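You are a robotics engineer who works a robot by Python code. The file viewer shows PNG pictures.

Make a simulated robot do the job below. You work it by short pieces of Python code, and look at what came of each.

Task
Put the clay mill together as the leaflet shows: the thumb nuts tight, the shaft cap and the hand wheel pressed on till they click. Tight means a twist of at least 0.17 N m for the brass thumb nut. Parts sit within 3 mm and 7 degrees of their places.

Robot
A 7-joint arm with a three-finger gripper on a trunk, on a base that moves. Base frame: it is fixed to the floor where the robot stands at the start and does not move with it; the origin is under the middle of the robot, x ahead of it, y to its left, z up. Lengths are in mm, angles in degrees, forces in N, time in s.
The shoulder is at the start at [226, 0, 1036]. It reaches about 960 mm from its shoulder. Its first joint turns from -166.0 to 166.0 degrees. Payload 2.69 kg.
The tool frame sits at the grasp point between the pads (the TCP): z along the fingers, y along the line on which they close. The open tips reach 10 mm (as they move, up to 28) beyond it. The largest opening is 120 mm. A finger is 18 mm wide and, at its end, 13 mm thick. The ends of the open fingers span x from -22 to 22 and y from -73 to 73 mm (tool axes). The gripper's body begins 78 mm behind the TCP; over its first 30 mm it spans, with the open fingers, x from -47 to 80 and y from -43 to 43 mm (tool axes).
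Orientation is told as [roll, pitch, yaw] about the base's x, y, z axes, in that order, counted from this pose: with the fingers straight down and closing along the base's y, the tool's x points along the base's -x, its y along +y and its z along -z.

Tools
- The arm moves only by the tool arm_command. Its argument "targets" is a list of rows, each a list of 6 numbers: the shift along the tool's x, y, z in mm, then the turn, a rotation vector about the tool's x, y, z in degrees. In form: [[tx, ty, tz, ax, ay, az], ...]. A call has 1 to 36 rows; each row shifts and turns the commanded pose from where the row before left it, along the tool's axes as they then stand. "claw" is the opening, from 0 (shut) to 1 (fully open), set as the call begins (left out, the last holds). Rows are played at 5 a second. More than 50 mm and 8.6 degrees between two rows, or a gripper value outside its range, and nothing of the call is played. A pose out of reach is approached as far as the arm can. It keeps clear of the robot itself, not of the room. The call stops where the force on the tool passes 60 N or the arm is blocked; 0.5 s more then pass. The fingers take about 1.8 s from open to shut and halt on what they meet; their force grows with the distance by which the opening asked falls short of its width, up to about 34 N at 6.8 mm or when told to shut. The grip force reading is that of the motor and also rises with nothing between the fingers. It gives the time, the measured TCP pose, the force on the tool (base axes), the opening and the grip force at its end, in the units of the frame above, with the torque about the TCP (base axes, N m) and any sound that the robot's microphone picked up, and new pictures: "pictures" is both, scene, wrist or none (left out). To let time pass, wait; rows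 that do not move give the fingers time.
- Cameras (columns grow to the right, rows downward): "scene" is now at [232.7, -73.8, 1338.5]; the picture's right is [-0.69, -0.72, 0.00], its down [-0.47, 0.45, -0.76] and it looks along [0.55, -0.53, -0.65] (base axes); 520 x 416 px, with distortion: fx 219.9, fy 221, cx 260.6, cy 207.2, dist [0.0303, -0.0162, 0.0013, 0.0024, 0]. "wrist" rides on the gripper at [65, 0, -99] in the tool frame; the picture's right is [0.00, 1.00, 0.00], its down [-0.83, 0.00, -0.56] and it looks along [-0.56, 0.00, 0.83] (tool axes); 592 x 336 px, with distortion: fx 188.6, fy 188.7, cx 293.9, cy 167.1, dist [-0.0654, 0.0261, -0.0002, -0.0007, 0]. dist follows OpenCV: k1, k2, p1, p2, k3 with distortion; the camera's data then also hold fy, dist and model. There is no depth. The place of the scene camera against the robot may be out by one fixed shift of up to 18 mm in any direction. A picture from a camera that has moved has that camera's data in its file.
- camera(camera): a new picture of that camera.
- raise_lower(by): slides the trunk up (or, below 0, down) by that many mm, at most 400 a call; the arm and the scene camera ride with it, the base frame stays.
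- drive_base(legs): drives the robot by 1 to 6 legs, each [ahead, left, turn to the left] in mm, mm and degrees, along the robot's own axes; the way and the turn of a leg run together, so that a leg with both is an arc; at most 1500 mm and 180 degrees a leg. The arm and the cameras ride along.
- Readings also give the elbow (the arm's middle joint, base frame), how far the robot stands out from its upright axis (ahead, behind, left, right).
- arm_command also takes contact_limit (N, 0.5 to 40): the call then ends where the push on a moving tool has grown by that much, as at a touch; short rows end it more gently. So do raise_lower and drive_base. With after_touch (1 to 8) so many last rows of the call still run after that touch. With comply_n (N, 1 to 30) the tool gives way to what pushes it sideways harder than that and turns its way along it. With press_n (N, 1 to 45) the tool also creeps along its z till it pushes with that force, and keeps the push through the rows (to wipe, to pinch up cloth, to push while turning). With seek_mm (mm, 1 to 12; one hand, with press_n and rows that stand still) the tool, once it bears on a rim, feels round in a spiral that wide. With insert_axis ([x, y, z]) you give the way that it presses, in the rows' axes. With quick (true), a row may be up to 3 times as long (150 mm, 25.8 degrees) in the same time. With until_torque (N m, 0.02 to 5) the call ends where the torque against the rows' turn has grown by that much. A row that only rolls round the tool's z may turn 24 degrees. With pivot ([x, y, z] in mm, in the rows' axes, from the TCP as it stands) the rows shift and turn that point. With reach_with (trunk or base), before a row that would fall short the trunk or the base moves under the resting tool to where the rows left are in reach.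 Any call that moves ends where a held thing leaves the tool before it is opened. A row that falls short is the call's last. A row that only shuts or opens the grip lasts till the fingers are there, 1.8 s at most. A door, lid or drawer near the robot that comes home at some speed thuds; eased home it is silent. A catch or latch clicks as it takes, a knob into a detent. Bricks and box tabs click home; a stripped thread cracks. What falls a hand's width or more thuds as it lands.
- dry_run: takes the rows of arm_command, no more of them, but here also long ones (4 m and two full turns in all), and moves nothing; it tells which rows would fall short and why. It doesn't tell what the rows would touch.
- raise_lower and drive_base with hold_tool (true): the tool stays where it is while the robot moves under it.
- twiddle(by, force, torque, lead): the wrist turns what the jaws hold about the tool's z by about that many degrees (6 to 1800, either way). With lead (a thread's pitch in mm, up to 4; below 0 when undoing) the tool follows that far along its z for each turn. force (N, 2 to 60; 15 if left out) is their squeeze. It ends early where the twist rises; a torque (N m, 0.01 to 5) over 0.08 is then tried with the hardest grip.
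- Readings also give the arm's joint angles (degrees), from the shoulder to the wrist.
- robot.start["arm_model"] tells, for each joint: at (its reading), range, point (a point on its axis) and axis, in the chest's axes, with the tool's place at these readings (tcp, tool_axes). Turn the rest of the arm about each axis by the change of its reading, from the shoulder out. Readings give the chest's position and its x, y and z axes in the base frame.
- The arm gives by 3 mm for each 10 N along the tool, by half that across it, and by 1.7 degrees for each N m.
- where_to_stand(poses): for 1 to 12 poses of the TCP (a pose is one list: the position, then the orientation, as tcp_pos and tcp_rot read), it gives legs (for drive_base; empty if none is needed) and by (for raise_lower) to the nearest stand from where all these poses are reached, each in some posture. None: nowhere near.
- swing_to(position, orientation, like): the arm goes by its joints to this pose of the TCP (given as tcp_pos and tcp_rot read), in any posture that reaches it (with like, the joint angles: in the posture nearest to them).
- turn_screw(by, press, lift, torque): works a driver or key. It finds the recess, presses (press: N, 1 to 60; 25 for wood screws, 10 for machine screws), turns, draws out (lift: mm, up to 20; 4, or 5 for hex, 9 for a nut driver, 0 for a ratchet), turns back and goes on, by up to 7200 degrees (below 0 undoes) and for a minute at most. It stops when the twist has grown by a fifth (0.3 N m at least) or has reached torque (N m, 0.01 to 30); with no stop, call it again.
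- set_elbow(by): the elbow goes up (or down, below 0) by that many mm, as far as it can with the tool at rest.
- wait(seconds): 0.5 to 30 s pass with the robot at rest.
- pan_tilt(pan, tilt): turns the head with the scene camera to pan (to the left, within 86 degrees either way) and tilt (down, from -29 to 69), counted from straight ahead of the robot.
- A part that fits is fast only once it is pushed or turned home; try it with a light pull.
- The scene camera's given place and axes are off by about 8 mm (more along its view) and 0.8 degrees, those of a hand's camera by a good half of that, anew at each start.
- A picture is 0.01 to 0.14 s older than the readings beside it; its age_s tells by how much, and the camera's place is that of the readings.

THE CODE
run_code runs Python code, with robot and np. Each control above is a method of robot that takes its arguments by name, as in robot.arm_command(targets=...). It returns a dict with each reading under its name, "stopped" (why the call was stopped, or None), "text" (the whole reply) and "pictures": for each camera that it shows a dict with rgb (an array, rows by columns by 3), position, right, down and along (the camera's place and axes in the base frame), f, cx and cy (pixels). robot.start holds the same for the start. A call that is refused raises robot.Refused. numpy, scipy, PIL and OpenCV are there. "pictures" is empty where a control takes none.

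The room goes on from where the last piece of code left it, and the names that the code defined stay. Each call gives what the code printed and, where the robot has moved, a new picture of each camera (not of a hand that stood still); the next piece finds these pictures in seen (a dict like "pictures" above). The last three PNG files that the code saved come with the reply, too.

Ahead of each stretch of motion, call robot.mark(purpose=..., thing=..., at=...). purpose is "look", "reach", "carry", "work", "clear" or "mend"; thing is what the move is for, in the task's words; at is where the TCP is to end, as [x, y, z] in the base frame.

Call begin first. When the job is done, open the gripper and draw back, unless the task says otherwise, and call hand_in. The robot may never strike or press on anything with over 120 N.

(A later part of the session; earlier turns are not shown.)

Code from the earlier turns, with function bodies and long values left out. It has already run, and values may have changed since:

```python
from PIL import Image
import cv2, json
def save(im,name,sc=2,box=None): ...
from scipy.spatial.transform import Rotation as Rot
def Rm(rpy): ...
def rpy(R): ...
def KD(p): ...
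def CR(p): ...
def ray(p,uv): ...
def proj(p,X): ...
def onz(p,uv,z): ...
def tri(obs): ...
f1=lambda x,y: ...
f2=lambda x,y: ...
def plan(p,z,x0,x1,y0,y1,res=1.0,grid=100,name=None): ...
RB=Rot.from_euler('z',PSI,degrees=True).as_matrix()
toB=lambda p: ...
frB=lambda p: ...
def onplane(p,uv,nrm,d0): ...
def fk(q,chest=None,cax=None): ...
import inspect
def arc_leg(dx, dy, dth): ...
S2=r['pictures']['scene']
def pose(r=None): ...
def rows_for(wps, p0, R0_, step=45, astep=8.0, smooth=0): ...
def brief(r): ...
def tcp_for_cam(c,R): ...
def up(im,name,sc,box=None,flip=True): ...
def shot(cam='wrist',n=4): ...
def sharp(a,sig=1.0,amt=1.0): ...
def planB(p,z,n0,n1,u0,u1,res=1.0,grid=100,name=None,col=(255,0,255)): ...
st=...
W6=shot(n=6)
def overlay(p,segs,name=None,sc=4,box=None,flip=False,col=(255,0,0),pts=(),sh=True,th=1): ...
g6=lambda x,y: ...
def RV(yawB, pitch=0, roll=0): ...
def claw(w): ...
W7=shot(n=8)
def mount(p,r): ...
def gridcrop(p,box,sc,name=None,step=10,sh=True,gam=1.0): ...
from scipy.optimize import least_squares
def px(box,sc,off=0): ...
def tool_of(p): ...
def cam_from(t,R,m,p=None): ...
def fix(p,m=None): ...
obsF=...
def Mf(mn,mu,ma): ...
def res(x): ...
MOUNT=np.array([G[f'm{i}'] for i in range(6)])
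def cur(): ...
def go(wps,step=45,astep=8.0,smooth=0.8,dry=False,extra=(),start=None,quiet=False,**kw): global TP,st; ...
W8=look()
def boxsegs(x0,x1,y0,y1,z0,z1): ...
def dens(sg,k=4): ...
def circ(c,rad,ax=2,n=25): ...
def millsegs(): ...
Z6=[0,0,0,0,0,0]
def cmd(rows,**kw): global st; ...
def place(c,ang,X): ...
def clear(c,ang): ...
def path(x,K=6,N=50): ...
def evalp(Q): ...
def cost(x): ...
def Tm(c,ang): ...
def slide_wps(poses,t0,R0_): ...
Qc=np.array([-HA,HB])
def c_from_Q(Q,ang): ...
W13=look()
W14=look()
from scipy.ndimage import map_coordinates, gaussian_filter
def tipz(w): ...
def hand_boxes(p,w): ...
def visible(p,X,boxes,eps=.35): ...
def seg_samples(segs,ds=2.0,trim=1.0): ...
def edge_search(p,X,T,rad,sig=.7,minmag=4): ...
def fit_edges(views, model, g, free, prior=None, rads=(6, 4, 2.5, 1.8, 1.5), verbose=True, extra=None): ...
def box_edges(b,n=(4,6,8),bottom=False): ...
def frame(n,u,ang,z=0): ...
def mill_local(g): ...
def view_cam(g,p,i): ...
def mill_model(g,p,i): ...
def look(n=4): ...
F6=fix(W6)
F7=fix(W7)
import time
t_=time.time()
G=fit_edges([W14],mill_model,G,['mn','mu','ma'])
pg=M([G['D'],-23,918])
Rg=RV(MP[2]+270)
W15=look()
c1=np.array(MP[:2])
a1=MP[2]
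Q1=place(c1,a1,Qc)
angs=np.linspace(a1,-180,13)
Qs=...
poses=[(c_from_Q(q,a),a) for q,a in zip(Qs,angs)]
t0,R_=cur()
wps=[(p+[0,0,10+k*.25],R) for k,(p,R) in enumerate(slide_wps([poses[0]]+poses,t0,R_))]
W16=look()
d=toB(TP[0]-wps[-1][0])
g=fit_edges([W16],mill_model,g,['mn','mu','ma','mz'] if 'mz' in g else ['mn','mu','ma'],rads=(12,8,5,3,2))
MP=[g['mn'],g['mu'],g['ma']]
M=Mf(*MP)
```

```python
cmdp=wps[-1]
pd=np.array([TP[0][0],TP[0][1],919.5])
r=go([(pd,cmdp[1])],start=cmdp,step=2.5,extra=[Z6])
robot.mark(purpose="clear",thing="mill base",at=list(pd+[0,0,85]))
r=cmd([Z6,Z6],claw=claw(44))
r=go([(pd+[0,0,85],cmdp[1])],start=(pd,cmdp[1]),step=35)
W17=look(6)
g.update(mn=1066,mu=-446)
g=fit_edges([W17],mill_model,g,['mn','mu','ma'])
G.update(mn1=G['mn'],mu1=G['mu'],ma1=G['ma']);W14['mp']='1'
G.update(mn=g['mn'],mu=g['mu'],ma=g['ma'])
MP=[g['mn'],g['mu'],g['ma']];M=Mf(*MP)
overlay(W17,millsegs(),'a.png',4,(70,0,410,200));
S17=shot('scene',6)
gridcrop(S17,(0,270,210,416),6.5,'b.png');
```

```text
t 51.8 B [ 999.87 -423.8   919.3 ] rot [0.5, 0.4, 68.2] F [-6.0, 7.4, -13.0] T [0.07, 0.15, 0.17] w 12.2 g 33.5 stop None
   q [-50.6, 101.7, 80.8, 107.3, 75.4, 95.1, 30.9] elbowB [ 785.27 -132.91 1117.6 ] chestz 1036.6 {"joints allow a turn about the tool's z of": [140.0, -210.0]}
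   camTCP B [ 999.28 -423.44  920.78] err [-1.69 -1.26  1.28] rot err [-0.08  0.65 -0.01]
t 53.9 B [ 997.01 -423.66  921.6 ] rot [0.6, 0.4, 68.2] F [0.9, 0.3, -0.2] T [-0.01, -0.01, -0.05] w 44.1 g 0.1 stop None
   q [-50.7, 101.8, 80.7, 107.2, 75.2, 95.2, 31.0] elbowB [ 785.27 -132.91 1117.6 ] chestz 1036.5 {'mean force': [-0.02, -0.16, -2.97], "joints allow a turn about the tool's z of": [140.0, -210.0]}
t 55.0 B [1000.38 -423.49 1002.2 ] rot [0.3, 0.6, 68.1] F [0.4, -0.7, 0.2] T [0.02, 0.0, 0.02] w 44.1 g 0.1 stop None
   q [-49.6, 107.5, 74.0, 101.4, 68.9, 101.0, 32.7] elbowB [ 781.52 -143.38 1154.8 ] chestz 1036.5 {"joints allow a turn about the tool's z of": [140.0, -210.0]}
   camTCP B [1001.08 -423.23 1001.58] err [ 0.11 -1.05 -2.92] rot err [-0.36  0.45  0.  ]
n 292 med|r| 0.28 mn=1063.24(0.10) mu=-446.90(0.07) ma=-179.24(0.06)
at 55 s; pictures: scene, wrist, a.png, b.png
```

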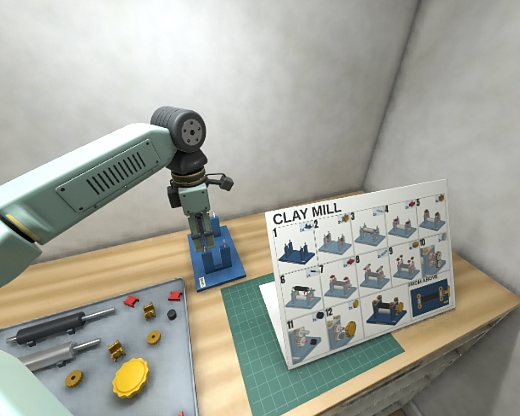

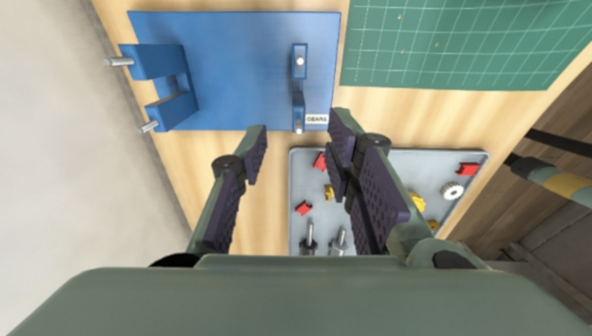

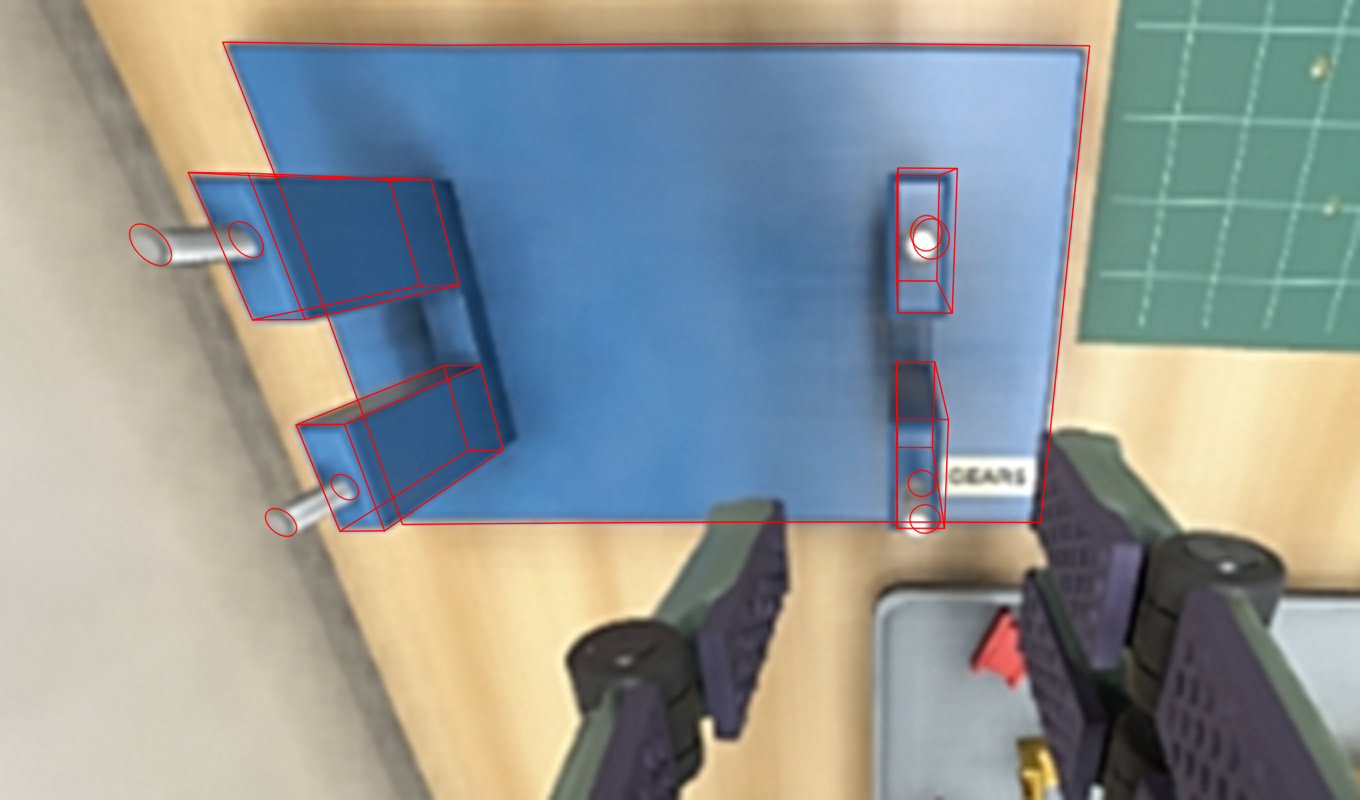

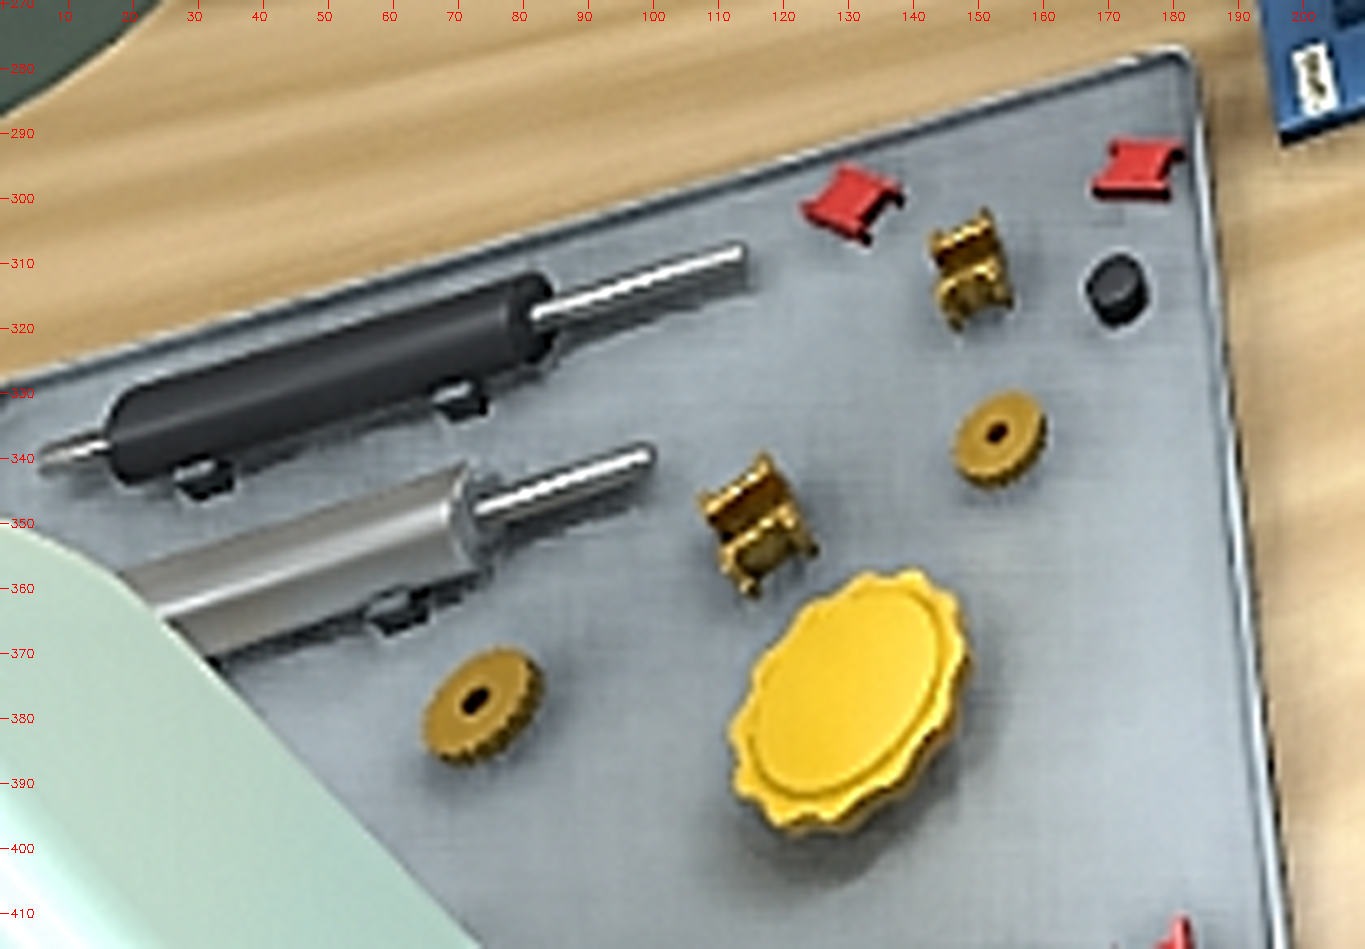

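```python
W15['mp']='1';G.update(mz=0,zp=862.3)
views=[F6,F7,W8,W14,W17]
pri={f'v{i}_{k}':(0,.6 if k<3 else .08) for i in range(len(views)) for k in range(6)}
G.update({k:0. for k in pri});G.update(m0=MOUNT[0],m1=MOUNT[1],m2=MOUNT[2],m3=MOUNT[3],m4=MOUNT[4],m5=MOUNT[5],fc=13.,hw2=8.4,tl=0.)
free=['D','t','wi','wo','zp','zt','zb','a0','hb','mn','mu','ma','mn0','mu0','ma0','mn1','mu1','ma1','m0','m1','m2','m3','m4','m5','e1','e2','pl','hw']+list(pri)
def fing(g):
    m=np.array([g[f'm{i}'] for i in range(6)])
    return np.r_[(proj(cam_from(np.zeros(3),np.eye(3),m),[eval(e,{},g) for e,_ in obsF])-np.array([u for _,u in obsF])).ravel()*.5,(g['e1']-10)/.7*.6]
t_=time.time()
G2=fit_edges(views,mill_model,G,free,prior=pri,rads=(2.5,1.6),extra=fing);print(time.time()-t_)
print(fing(G2).round(1)*2)
a=planB(S17,862,760,1030,-380,0,0.4,50,'a.png');b=planB(S2,862,660,1030,-380,50,0.4,50,'b.png')
```

```text
n 1419 med|r| 0.16 D=65.66(0.25) t=5.87(0.04) wi=10.47(0.06) wo=35.58(0.15) zp=862.20(1.26) zt=938.11(1.07) zb=838.92(111.85) a0=109.35(0.43) hb=64.25(0.26) mn=1065.31(0.79) mu=-446.87(0.83) ma=-179.60(0.27) mn0=1059.12(0.57) mu0=-690.78(0.55) ma0=-101.07(0.27) mn1=1083.60(0.80) mu1=-582.61(0.80) ma1=-118.76(0.28) m0=-6.75(0.44) m1=-2.14(0.52) m2=-0.71(0.92) m3=0.15(0.10) m4=0.02(0.08) m5=-0.54(0.25) e1=9.93(0.73) e2=26.53(1.02) pl=45.77(0.67) hw=8.56(0.24) v0_0=-0.08(0.62) v0_1=0.99(0.98) v0_2=-0.09(0.59) v0_3=0.02(0.10) v0_4=-0.01(0.08) v0_5=0.01(0.07) v1_0=0.27(0.64) v1_1=-0.00(0.47) v1_2=-0.05(0.45) v1_3=-0.02(0.08) v1_4=-0.01(0.08) v1_5=-0.13(0.12) v2_0=-0.10(0.60) v2_1=-0.12(0.48) v2_2=0.15(0.59) v2_3=0.07(0.12) v2_4=-0.01(0.07) v2_5=0.01(0.08) v3_0=-0.00(0.60) v3_1=0.00(0.60) v3_2=-0.54(0.53) v3_3=-0.00(0.07) v3_4=-0.25(0.14) v3_5=0.00(0.08) v4_0=0.00(0.60) v4_1=0.00(0.60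) v4_2=0.44(0.51) v4_3=0.02(0.09) v4_4=-0.35(0.14) v4_5=-0.00(0.08)
11.140899896621704
[-0.2  0.2 -0.4 -0.4  2.6  0.4  3.   0.   0.2 -0.2 -0.2 -0.4 -4.  -0.4 -3.6 -0.  -0.  -0.   0.   0.2 -2.6  0.2 -4.6  1.   0.6 -0.   0.4 -0.4  4.
  0.2  3.4  0.4 -0.  -0.2  0.2  0.2 -3.4 -0.8 -0.   0.  -0.   0.4 -3.  -0.2 -3.4  0.8 -0.2]
at 55 s; pictures: a.png, b.png
```

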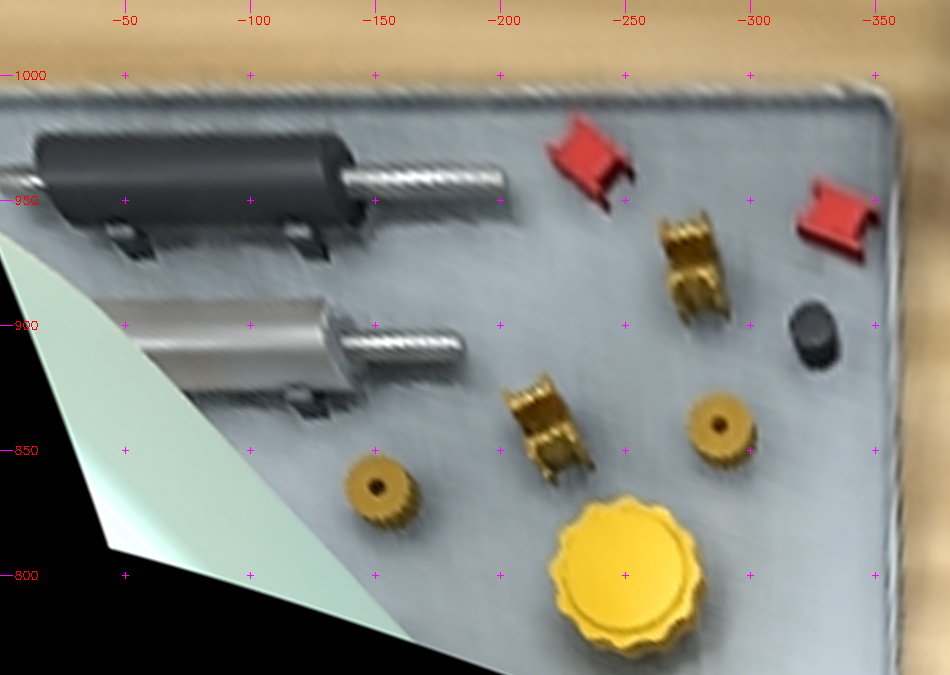

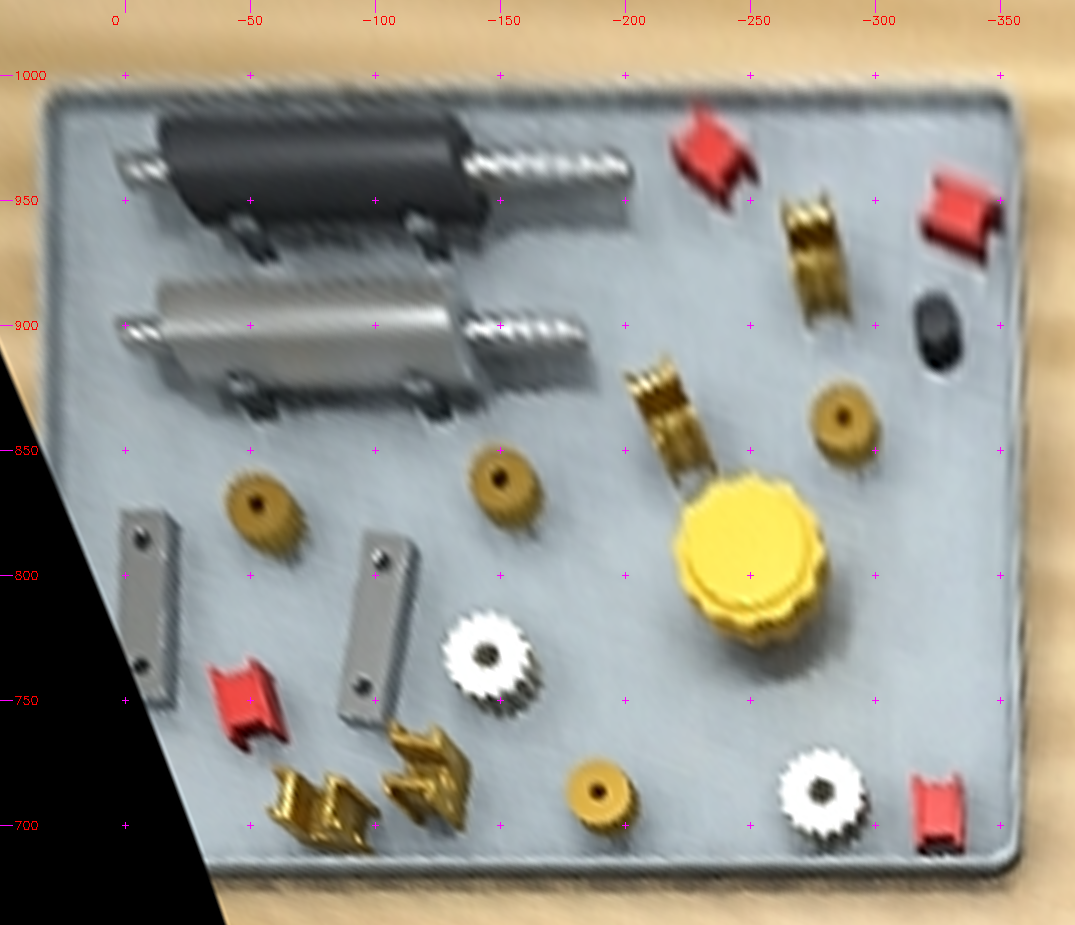

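```python
def mill_local(g):
    bx=[(-g['a0'],g['a0'],-g['hb'],g['hb'],g['zp']-12,g['zp'])];e=box_edges(bx[0],(40,26,0))
    for sa in (-1,1):
        bx.append((sa*g['D']-g['t'],sa*g['D']+g['t'],-g['wo'],g['wo'],g['zp'],g['zb']))
        e+=[(([sa*g['D']+k*g['t'],-g['wi'],g['zb']],[sa*g['D']+k*g['t'],g['wi'],g['zb']]),8) for k in (-1,1)]
        for sb in (-1,1):
            b=(sa*g['D']-g['t'],sa*g['D']+g['t'],sb*g['wi'],sb*g['wo'],g['zb'],g['zt']);bx.append(b);e+=box_edges(b,(5,10,16))
    return e,bx
def fpts(g):
    P=np.array([eval(e,{},g) for e,_ in obsF],float)
    for k,(e,_) in enumerate(obsF):
        if 'pl' in e: P[k,1]+=np.sign(P[k,1])*g['tl']
        P[k,1]+=np.sign(P[k,1])*g['t0']
    return P
def fing(g):
    m=np.array([g[f'm{i}'] for i in range(6)])
    return np.r_[(proj(cam_from(np.zeros(3),np.eye(3),m),fpts(g))-np.array([u for _,u in obsF])).ravel()*.8,(g['e1']-10)/.7*.6,g['t0']/.7*.6]
src=inspect.getsource(fit_edges) if False else None
def fit_edges(views,model,g,free,prior=None,rads=(6,4,2.5,1.8,1.5),verbose=True,extra=None,show=None):
    g=dict(g);g0=dict(g)
    for rad in rads:
        ob=[]
        for i,p in enumerate(views):
            q,X,T,bx=model(g,p,i);vis=visible(q,X,bx)&(((X-q['position'])@q['along'])>20)
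            uv,n,w=edge_search(q,X,T,rad);w=w*vis;ob.append((uv,n,w,w>0))
        def res(x):
            gg=dict(g);gg.update(zip(free,x));o=[];o2=[np.zeros(0)]
            for i,p in enumerate(views):
                q,X,T,bx=model(gg,p,i);uv,n,w,m=ob[i]
                if m.any(): o.append(((np.atleast_2d(proj(q,X[m]))-uv[m])*n[m]).sum(1)*w[m])
            if prior: o2.append([(gg[k]-(v[0] if isinstance(v,tuple) else g0[k]))/(v[1] if isinstance(v,tuple) else v)*.6 for k,v in prior.items()])
            if extra: o2.append(extra(gg))
            return np.concatenate(o),np.concatenate(o2)
        x=np.array([g[k] for k in free],float);fs=max(.4,rad/4)
        for it in range(2):
            r1,r2=res(x);r0=np.r_[r1,r2];J=np.array([(np.concatenate(res(x+np.eye(len(x))[k]*1e-2))-r0)/1e-2 for k in range(len(x))]).T
            dx=np.zeros(len(x))
            for _ in range(8):
                rr=r0+J@dx;w=np.r_[1/(1+(rr[:len(r1)]/fs)**2),np.ones(len(r2))]
                Hs=(J.T*w)@J+1e-3*np.eye(len(x));dx=-np.linalg.solve(Hs,(J.T*w)@r0)
            x=x+dx
            if np.abs(dx).max()<.7: break
        g.update(zip(free,[float(v) for v in x]))
    sd=np.sqrt(np.diag(np.linalg.inv(Hs)))*.6;g['_r']=float(np.mean(np.minimum(np.abs(rr[:len(r1)]),1)))
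    if verbose: print('n',len(r1),'med|r| %.2f'%np.median(np.abs(rr[:len(r1)])),' '.join(f'{k}={g[k]:.2f}({e:.2f})' for k,e in zip(free,sd) if (show is None and k[0]!='v') or (show and k in show)))
    return g
G2.update(zb=874.5,tl=1.5,t0=0.)
G2=fit_edges(views,mill_model,G2,free+['tl','t0'],prior=pri,rads=(2.5,1.8,1.5),extra=fing)
print(fing(G2).round(1));print(np.array([[G2[f'v{i}_{k}'] for k in range(6)] for i in range(5)]))
```

```text
n 1633 med|r| 0.18 D=65.83(0.20) t=5.90(0.03) wi=10.52(0.05) wo=35.75(0.11) zp=862.08(0.96) zt=938.33(0.84) zb=874.69(0.93) a0=109.72(0.34) hb=64.48(0.20) mn=1065.22(0.65) mu=-447.52(0.69) ma=-179.76(0.15) mn0=1059.34(0.41) mu0=-691.26(0.40) ma0=-101.14(0.14) mn1=1083.93(0.67) mu1=-582.75(0.67) ma1=-118.92(0.15) m0=-6.16(0.29) m1=-1.80(0.23) m2=-1.49(0.80) m3=0.26(0.05) m4=-0.01(0.05) m5=-0.41(0.12) e1=9.96(0.69) e2=26.78(0.78) pl=45.91(0.40) hw=8.67(0.11) tl=1.89(0.23) t0=0.36(0.25)
[ 0.   0.4 -0.  -0.  -0.4  0.3 -0.4 -0.1 -0.  -0.1 -0.2 -0.2 -0.3 -0.2 -0.3  0.  -0.1 -0.2  0.   0.1  0.5 -0.  -0.9  0.4  0.3  0.   0.3 -0.2  0.4
  0.1 -0.3  0.1  0.1 -0.   0.3  0.3  0.3 -0.6  0.2 -0.1  0.2  0.2  0.2 -0.3  0.   0.3 -0.   0.3]
[[ 0.2   0.55  0.1   0.05 -0.03  0.04]
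 [ 0.02 -0.26  0.03 -0.06  0.   -0.06]
 [-0.22 -0.29 -0.07  0.02  0.01  0.03]
 [-0.   -0.   -0.52 -0.04 -0.06 -0.  ]
 [-0.   -0.    0.46  0.04 -0.11 -0.  ]]
at 55 s; pictures: none, as the robot has not moved
```

```python
G={k:v for k,v in G2.items() if k[0]!='v'};MOUNT=np.array([G[f'm{i}'] for i in range(6)])
G['zs']=959.5;G['ws']=24.8
MP=[G['mn'],G['mu'],G['ma']];M=Mf(*MP)
robot.mark(purpose="reach",thing="brass bearing block",at=list(frB([935,-281,885])))
wps=[(frB([990,-360,1002]),RV(60)),(frB([962,-279,935]),RV(8))]
if go(wps,dry=True):
    r=go(wps,claw=claw(40))
    V1=look(8)
    gridcrop(V1,(240,30,360,130),10,'a.png')
    planB(V1,862,800,1030,-380,-150,0.25,20,'b.png')
```

```text
11 rows every row is in reach
t 57.7 B [ 961.75 -280.34  935.8 ] rot [0.0, -0.3, -14.1] F [-0.2, -0.2, 1.1] T [-0.02, -0.05, -0.01] w 40.0 g 0.0 stop None
   q [-71.3, 99.3, 75.7, 112.5, 76.0, 99.1, 128.0] elbowB [ 680.68  -56.1  1105.2 ] chestz 1036.9 {"joints allow a turn about the tool's z of": [40.0, -160.0]}
   camTCP B [ 961.52 -278.09  935.79] err [-0.48  0.91  0.79] rot err [-0.04 -0.21 -0.17]
at 58 s; pictures: scene, wrist, a.png, b.png
```

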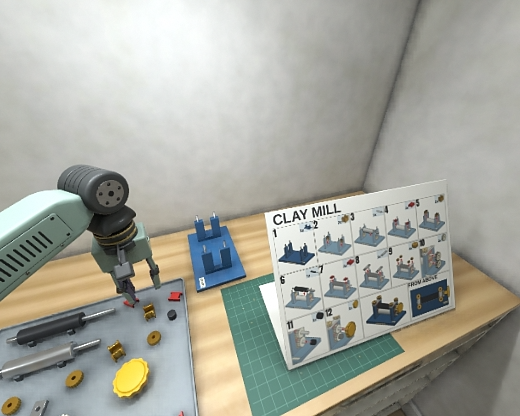

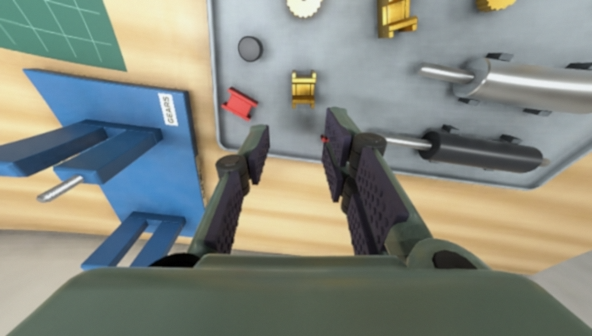

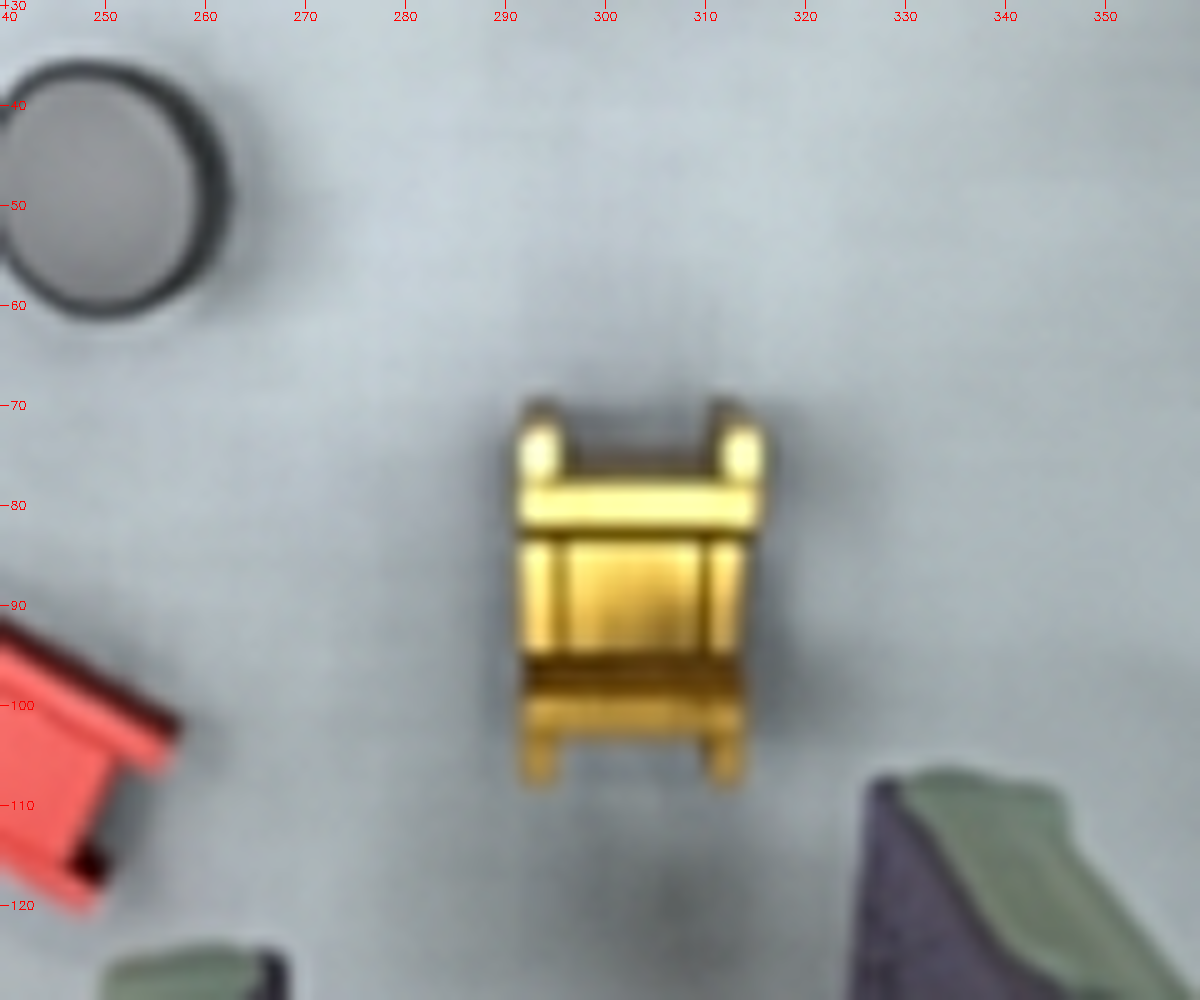

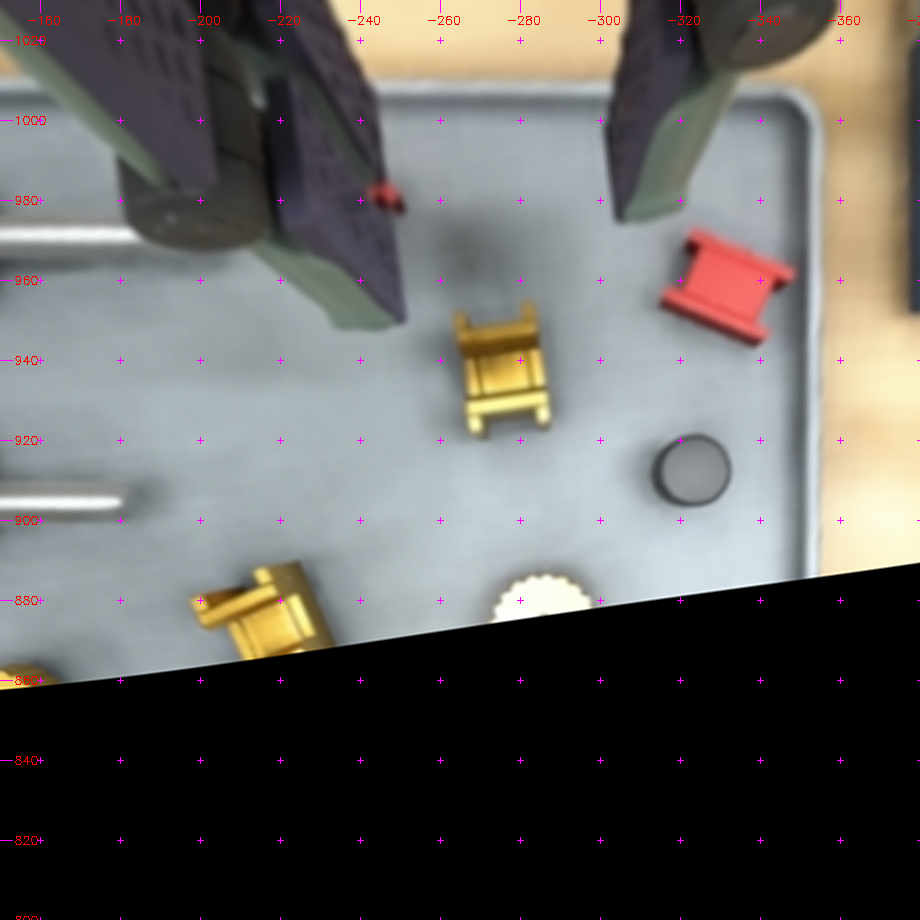

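```python
BK=dict(Lf=14.5,Lc=10,Ti=6.5,To=9.3,H=24,Wn=6,Hn=12)
def block_local(g,notch=True,pre=''):
    Lf,Lc,Ti,To,H=[g[pre+k] for k in ('Lf','Lc','Ti','To','H')];e=[];bx=[]
    Wn,Hn=(g['Wn'],g['Hn']) if notch else (0,H)
    bx.append((-Lc,Lc,-To,To,0,Hn))
    for sx in (-1,1):
        if notch:
            bx.append((sx*Wn,sx*Lc,-To,To,0,H))
            e+=[(([sx*Wn,-To,z],[sx*Wn,To,z]),10) for z in (H,Hn)]
        e+=[(([sx*Lc,-Ti,z],[sx*Lc,Ti,z]),7) for z in (0,H)]
        for sy in (-1,1):
            bx.append((sx*Wn,sx*Lf,sy*Ti,sy*To,0,H))
            e+=[(([sx*Wn,sy*To,H],[sx*Lf,sy*To,H]),5 if notch else 8),(([sx*Lc,sy*Ti,H],[sx*Lf,sy*Ti,H]),2),(([0,sy*To,0],[sx*Lf,sy*To,0]),8)]
            e+=[(([sx*Lf,sy*Ti,z],[sx*Lf,sy*To,z]),1) for z in (0,H)]*2
            e+=[(([sx*Lf,sy*y,0],[sx*Lf,sy*y,H]),8 if notch else 3) for y in (Ti,To)]
            if notch: e+=[(([sx*Wn,sy*To,Hn],[sx*Wn,sy*To,H]),5),(([0,sy*To,Hn],[sx*Wn,sy*To,Hn]),3)]
    return e,bx
def part_frame(g,p,q,name):
    # a part on the bench (name_n,u,a,z), or in the hand (p['held']==name: tool axes)
    if p.get('held')==name:
        Rl=np.diag([1.,-1,-1])@Rot.from_euler('xyz',[g['hrx'],g['hry'],g['hrz']],degrees=True).as_matrix()
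        return q['R']@Rl,q['t']+q['R']@np.array([g['hx'],g['hy'],g['hz']])
    return frame(g[name+'n'],g[name+'u'],g[name+'a'],g.get(name+'z',g['ztray']))
def part_model(local,names,extra_boxes=None):
    def model(g,p,i):
        q=view_cam(g,p,i);Xs=[];Ts=[];B=hand_boxes(q,p['w'])
        if p.get('held'): B=[b for k,b in enumerate(B)]
        for nm in names:
            if 'only' in p and nm not in p['only']: continue
            R,o=part_frame(g,p,q,nm);e,bx=local(g);X,T=seg_samples(e,trim=.9);Xs.append(X@R.T+o);Ts.append(T@R.T);B+=[(R,o,b) for b in bx]
        return q,np.vstack(Xs),np.vstack(Ts),B
    return model
def show(views,model,g,name='a.png',sc=10,pad=8,half=None,center=None,lines=True):
    ims=[]
    for i,p in enumerate(views):
        q,X,T,bx=model(g,p,i);v=visible(q,X,bx);uv=np.atleast_2d(proj(q,X))
        c=(uv.min(0)+uv.max(0))/2 if center is None else np.array(center);h=half or (uv.max(0)-uv.min(0)).max()/2+pad
        b=np.array([c[0]-h,c[1]-h,c[0]+h,c[1]+h]).round().astype(int)
        S=int(min(720,1500/len(views)));k=S/(b[2]-b[0])
        A_=np.array([[k,0,(-b[0]+.5)*k-.5],[0,k,(-b[1]+.5)*k-.5]])
        im=cv2.warpAffine(sharp(p['rgb']),A_,(S,S),flags=cv2.INTER_CUBIC)
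        if lines and v.any():
            u0=np.atleast_2d(proj(q,X[v]-T[v]*.5));u1=np.atleast_2d(proj(q,X[v]+T[v]*.5))
            for a,b_ in zip(u0@A_[:,:2].T+A_[:,2],u1@A_[:,:2].T+A_[:,2]): cv2.line(im,tuple((a*16).astype(int).tolist()),tuple((b_*16).astype(int).tolist()),(0,255,255) if lines==2 else (255,0,255),1,cv2.LINE_AA,4)
        ims.append(im)
    im=np.hstack(ims)
    if name: Image.fromarray(im).save(name)
    return im
gb=dict(BK,ztray=853,B1n=936,B1u=-276,B1a=7,B2n=872,B2u=-221,B2a=25)
m1=part_model(block_local,['B1']);m2=part_model(block_local,['B2'])
gb=fit_edges([V1],m1,gb,['B1n','B1u','B1a'],rads=(4,2.5,1.5))
F8=fix(W8);F7=fix(W7);F7['w']=60
show([V1,F7,F8],m1,gb,'a.png');show([V1,F7,F8],m2,gb,'b.png');
```

```text
n 146 med|r| 0.31 B1n=935.76(0.09) B1u=-276.44(0.07) B1a=8.21(0.37)
Traceback (most recent call last):
  File "code37", line 54, in <module>
    show([V1,F7,F8],m1,gb,'a.png');show([V1,F7,F8],m2,gb,'b.png');
    ~~~~^^^^^^^^^^^^^^^^^^^^^^^^^^
  File "code37", line 37, in show
    q,X,T,bx=model(g,p,i);v=visible(q,X,bx);uv=np.atleast_2d(proj(q,X))
             ~~~~~^^^^^^^
  File "code37", line 27, in model
    q=view_cam(g,p,i);Xs=[];Ts=[];B=hand_boxes(q,p['w'])
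                                                 ~^^^^^
KeyError: 'w'
at 58 s; pictures: none, as the robot has not moved
```

```python
F8['w']=40
show([V1,F7,F8],m1,gb,'a.png');show([V1,F7,F8],m2,gb,'b.png');
```

```text
at 58 s; pictures: a.png, b.png
```

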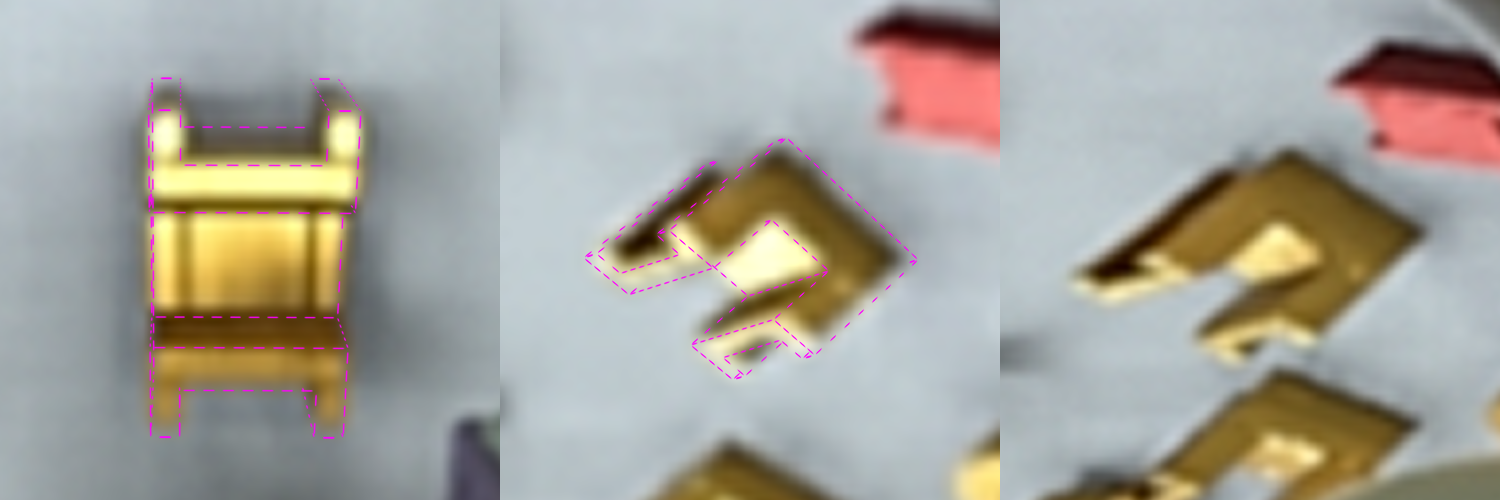

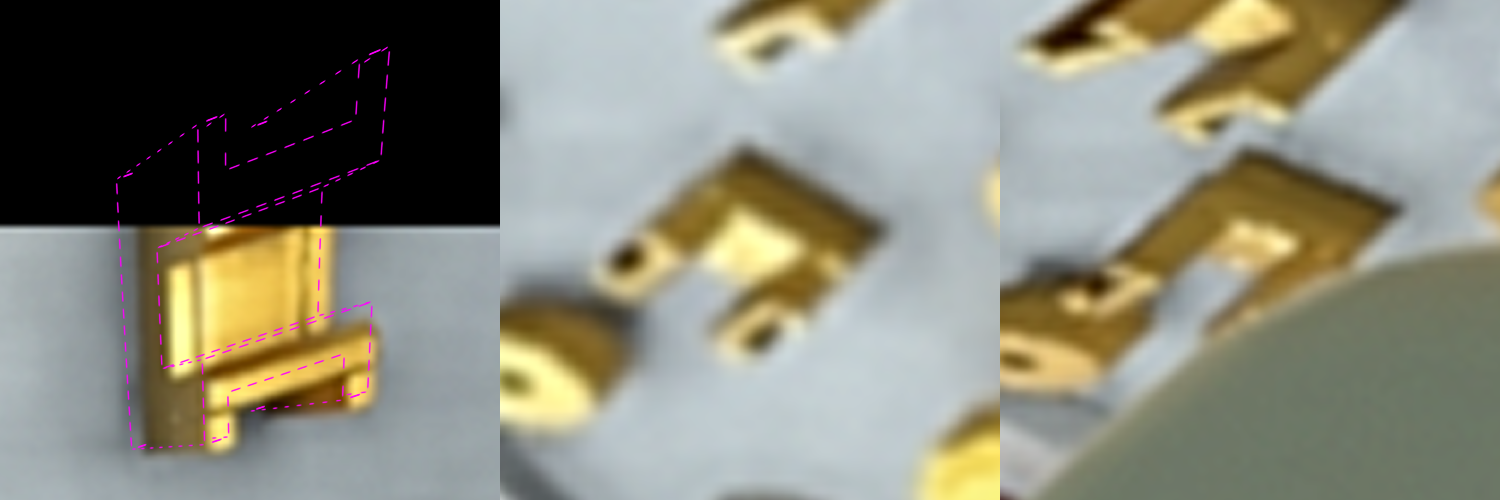

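```python
def vpri(n,sp=.6,sr=.08): return {f'v{i}_{k}':(0,sp if k<3 else sr) for i in range(n) for k in range(6)}
def fitv(views,model,g,free,prior={},**kw):
    pr=vpri(len(views));g=dict(g);g.update({k:0. for k in pr});pr2=dict(pr);pr2.update(prior)
    return fit_edges(views,model,g,list(free)+list(pr),prior=pr2,**kw)
nov=lambda g:{k:v for k,v in g.items() if not (k[0]=='v' and '_' in k)}
gb2=fitv([V1,F7],m1,gb,['B1n','B1u','B1a','ztray']+list(BK),prior=dict(ztray=(853,2),Hn=3.,H=3.,Lf=1.,Lc=1.,Ti=1.,To=1.,Wn=1.),rads=(2,1.5,1.2))
gb=nov(gb2)
pg=frB([gb['B1n'],gb['B1u'],887]);Rg=RV(gb['B1a'])
r=go([(pg+[0,0,25],Rg),(pg,Rg)],step=20,smooth=.5,claw=claw(36),contact_limit=5)
V2=look(8)
gb2=fitv([V1,V2,F7],m1,gb,['B1n','B1u','B1a','ztray']+list(BK),prior=dict(ztray=(853,2),Hn=3.,H=3.,Lf=1.,Lc=1.,Ti=1.,To=1.,Wn=1.),rads=(3,2,1.5,1.2))
show([V1,V2],m1,gb2,'a.png');show([V2],m1,gb2,'b.png',lines=False);
```

```text
n 270 med|r| 0.18 B1n=935.81(0.51) B1u=-276.24(0.60) B1a=8.23(0.33) ztray=853.63(0.89) Lf=13.85(0.13) Lc=9.99(0.13) Ti=6.38(0.15) To=9.48(0.09) H=21.36(0.40) Wn=5.35(0.12) Hn=10.26(0.48)
t 60.5 B [ 934.85 -276.75  887.4 ] rot [0.2, 0.0, -13.5] F [0.3, -0.2, -0.7] T [-0.04, 0.02, -0.03] w 36.0 g 0.1 stop None
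   q [-75.1, 95.8, 79.9, 119.5, 80.1, 96.1, 125.5] elbowB [ 660.42  -45.73 1082.2 ] chestz 1036.9 {"joints allow a turn about the tool's z of": [40.0, -210.0]}
   camTCP B [ 934.89 -277.29  887.4 ] err [-0.92 -1.05  0.4 ] rot err [0.34 0.05 0.2 ]
n 288 med|r| 0.17 B1n=935.91(0.45) B1u=-276.04(0.45) B1a=8.28(0.33) ztray=853.84(0.81) Lf=13.82(0.13) Lc=9.98(0.13) Ti=6.36(0.15) To=9.50(0.09) H=21.35(0.40) Wn=5.35(0.11) Hn=10.15(0.47)
at 60 s; pictures: scene, wrist, a.png, b.png
```

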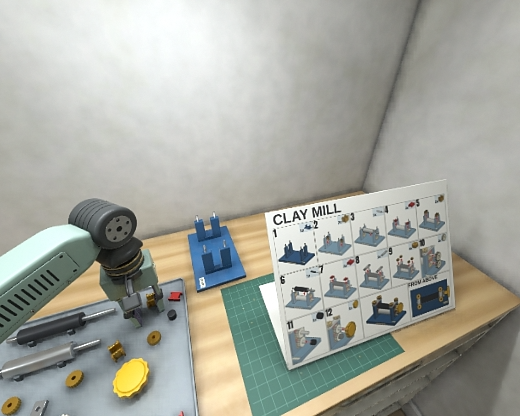

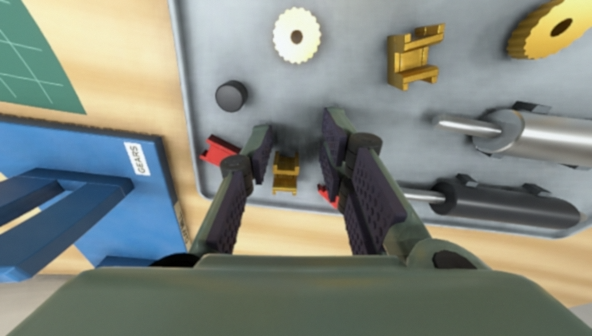

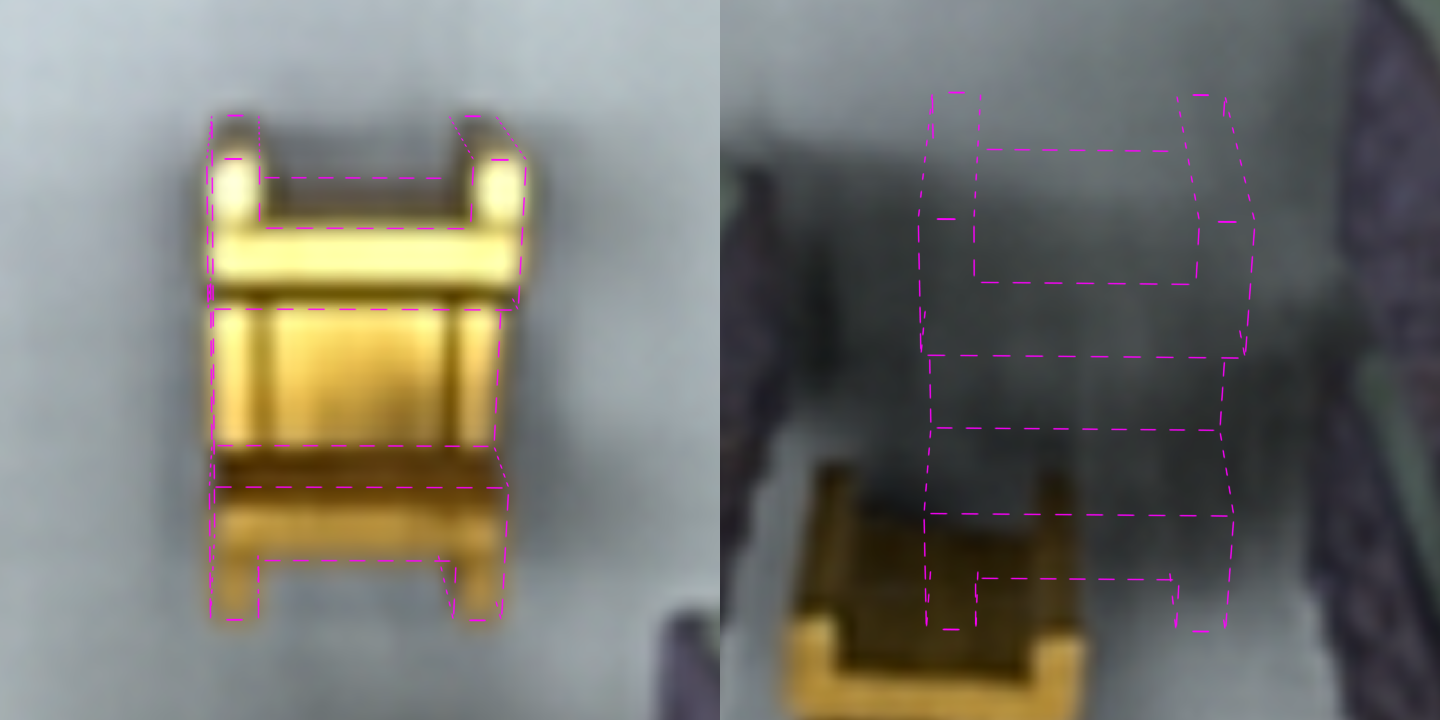

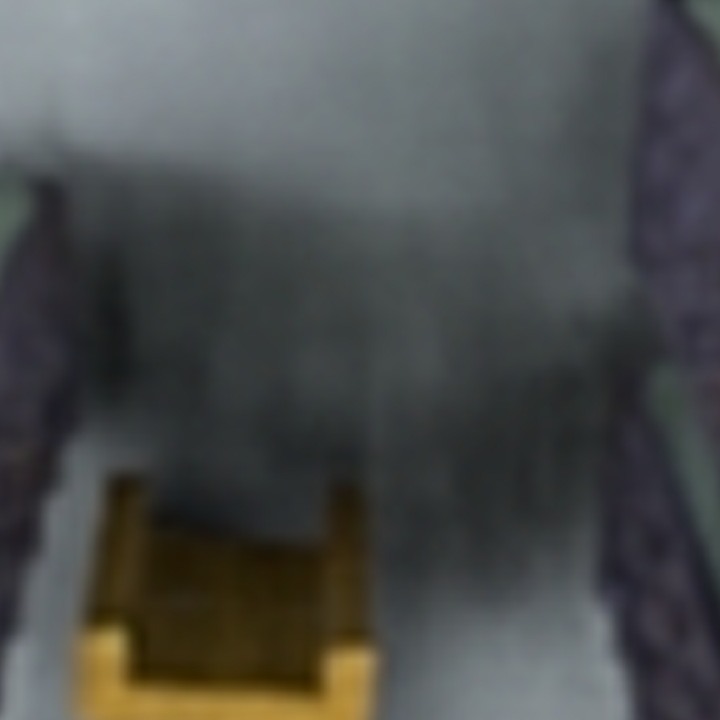

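```python
a=planB(V1,858,840,1030,-380,-180,0.3,20);b=planB(V2,858,840,1030,-380,-180,0.3,20)
Image.fromarray(np.hstack([a,b])).save('a.png')
gridcrop(V2,(220,90,370,230),7,'b.png',gam=.8)
S=shot('scene',6);a=gridcrop(S17,(100,270,200,340),7);b=gridcrop(S,(100,270,200,340),7);Image.fromarray(np.hstack([a,b])).save('c.png')
print(st['text'])
```

```text
time_s: 60.5
tcp_pos: [763.1, -606.8, 887.4]
tcp_rot: [0.2, 0.0, -13.5]
contact_force: [0.3, -0.2, -0.7]
wrist_torque: [-0.04, 0.02, -0.03]
width: 36.0
grip_force: 0.1
joint angles: [-75.1, 95.8, 79.9, 119.5, 80.1, 96.1, 125.5]
elbow: [595.2, -289.8, 1082.2]
joints allow a turn about the tool's z of: [40.0, -210.0]
trunk travel left (down, up): [-613.0, 0.0]
robot x, y, heading: [144.6, -464.1, -22.3]
stands out: [679.0, 306.0, 405.0, 306.0]
chest position: [259.6, -515.2, 1036.9]
chest axes: [[0.9232, -0.3844, -0.0001], [0.3844, 0.9232, 0.0], [0.0001, 0.0, 1.0]]
head pan, tilt: [-20.1, 35.0]
at 60 s; pictures: a.png, b.png, c.png
```

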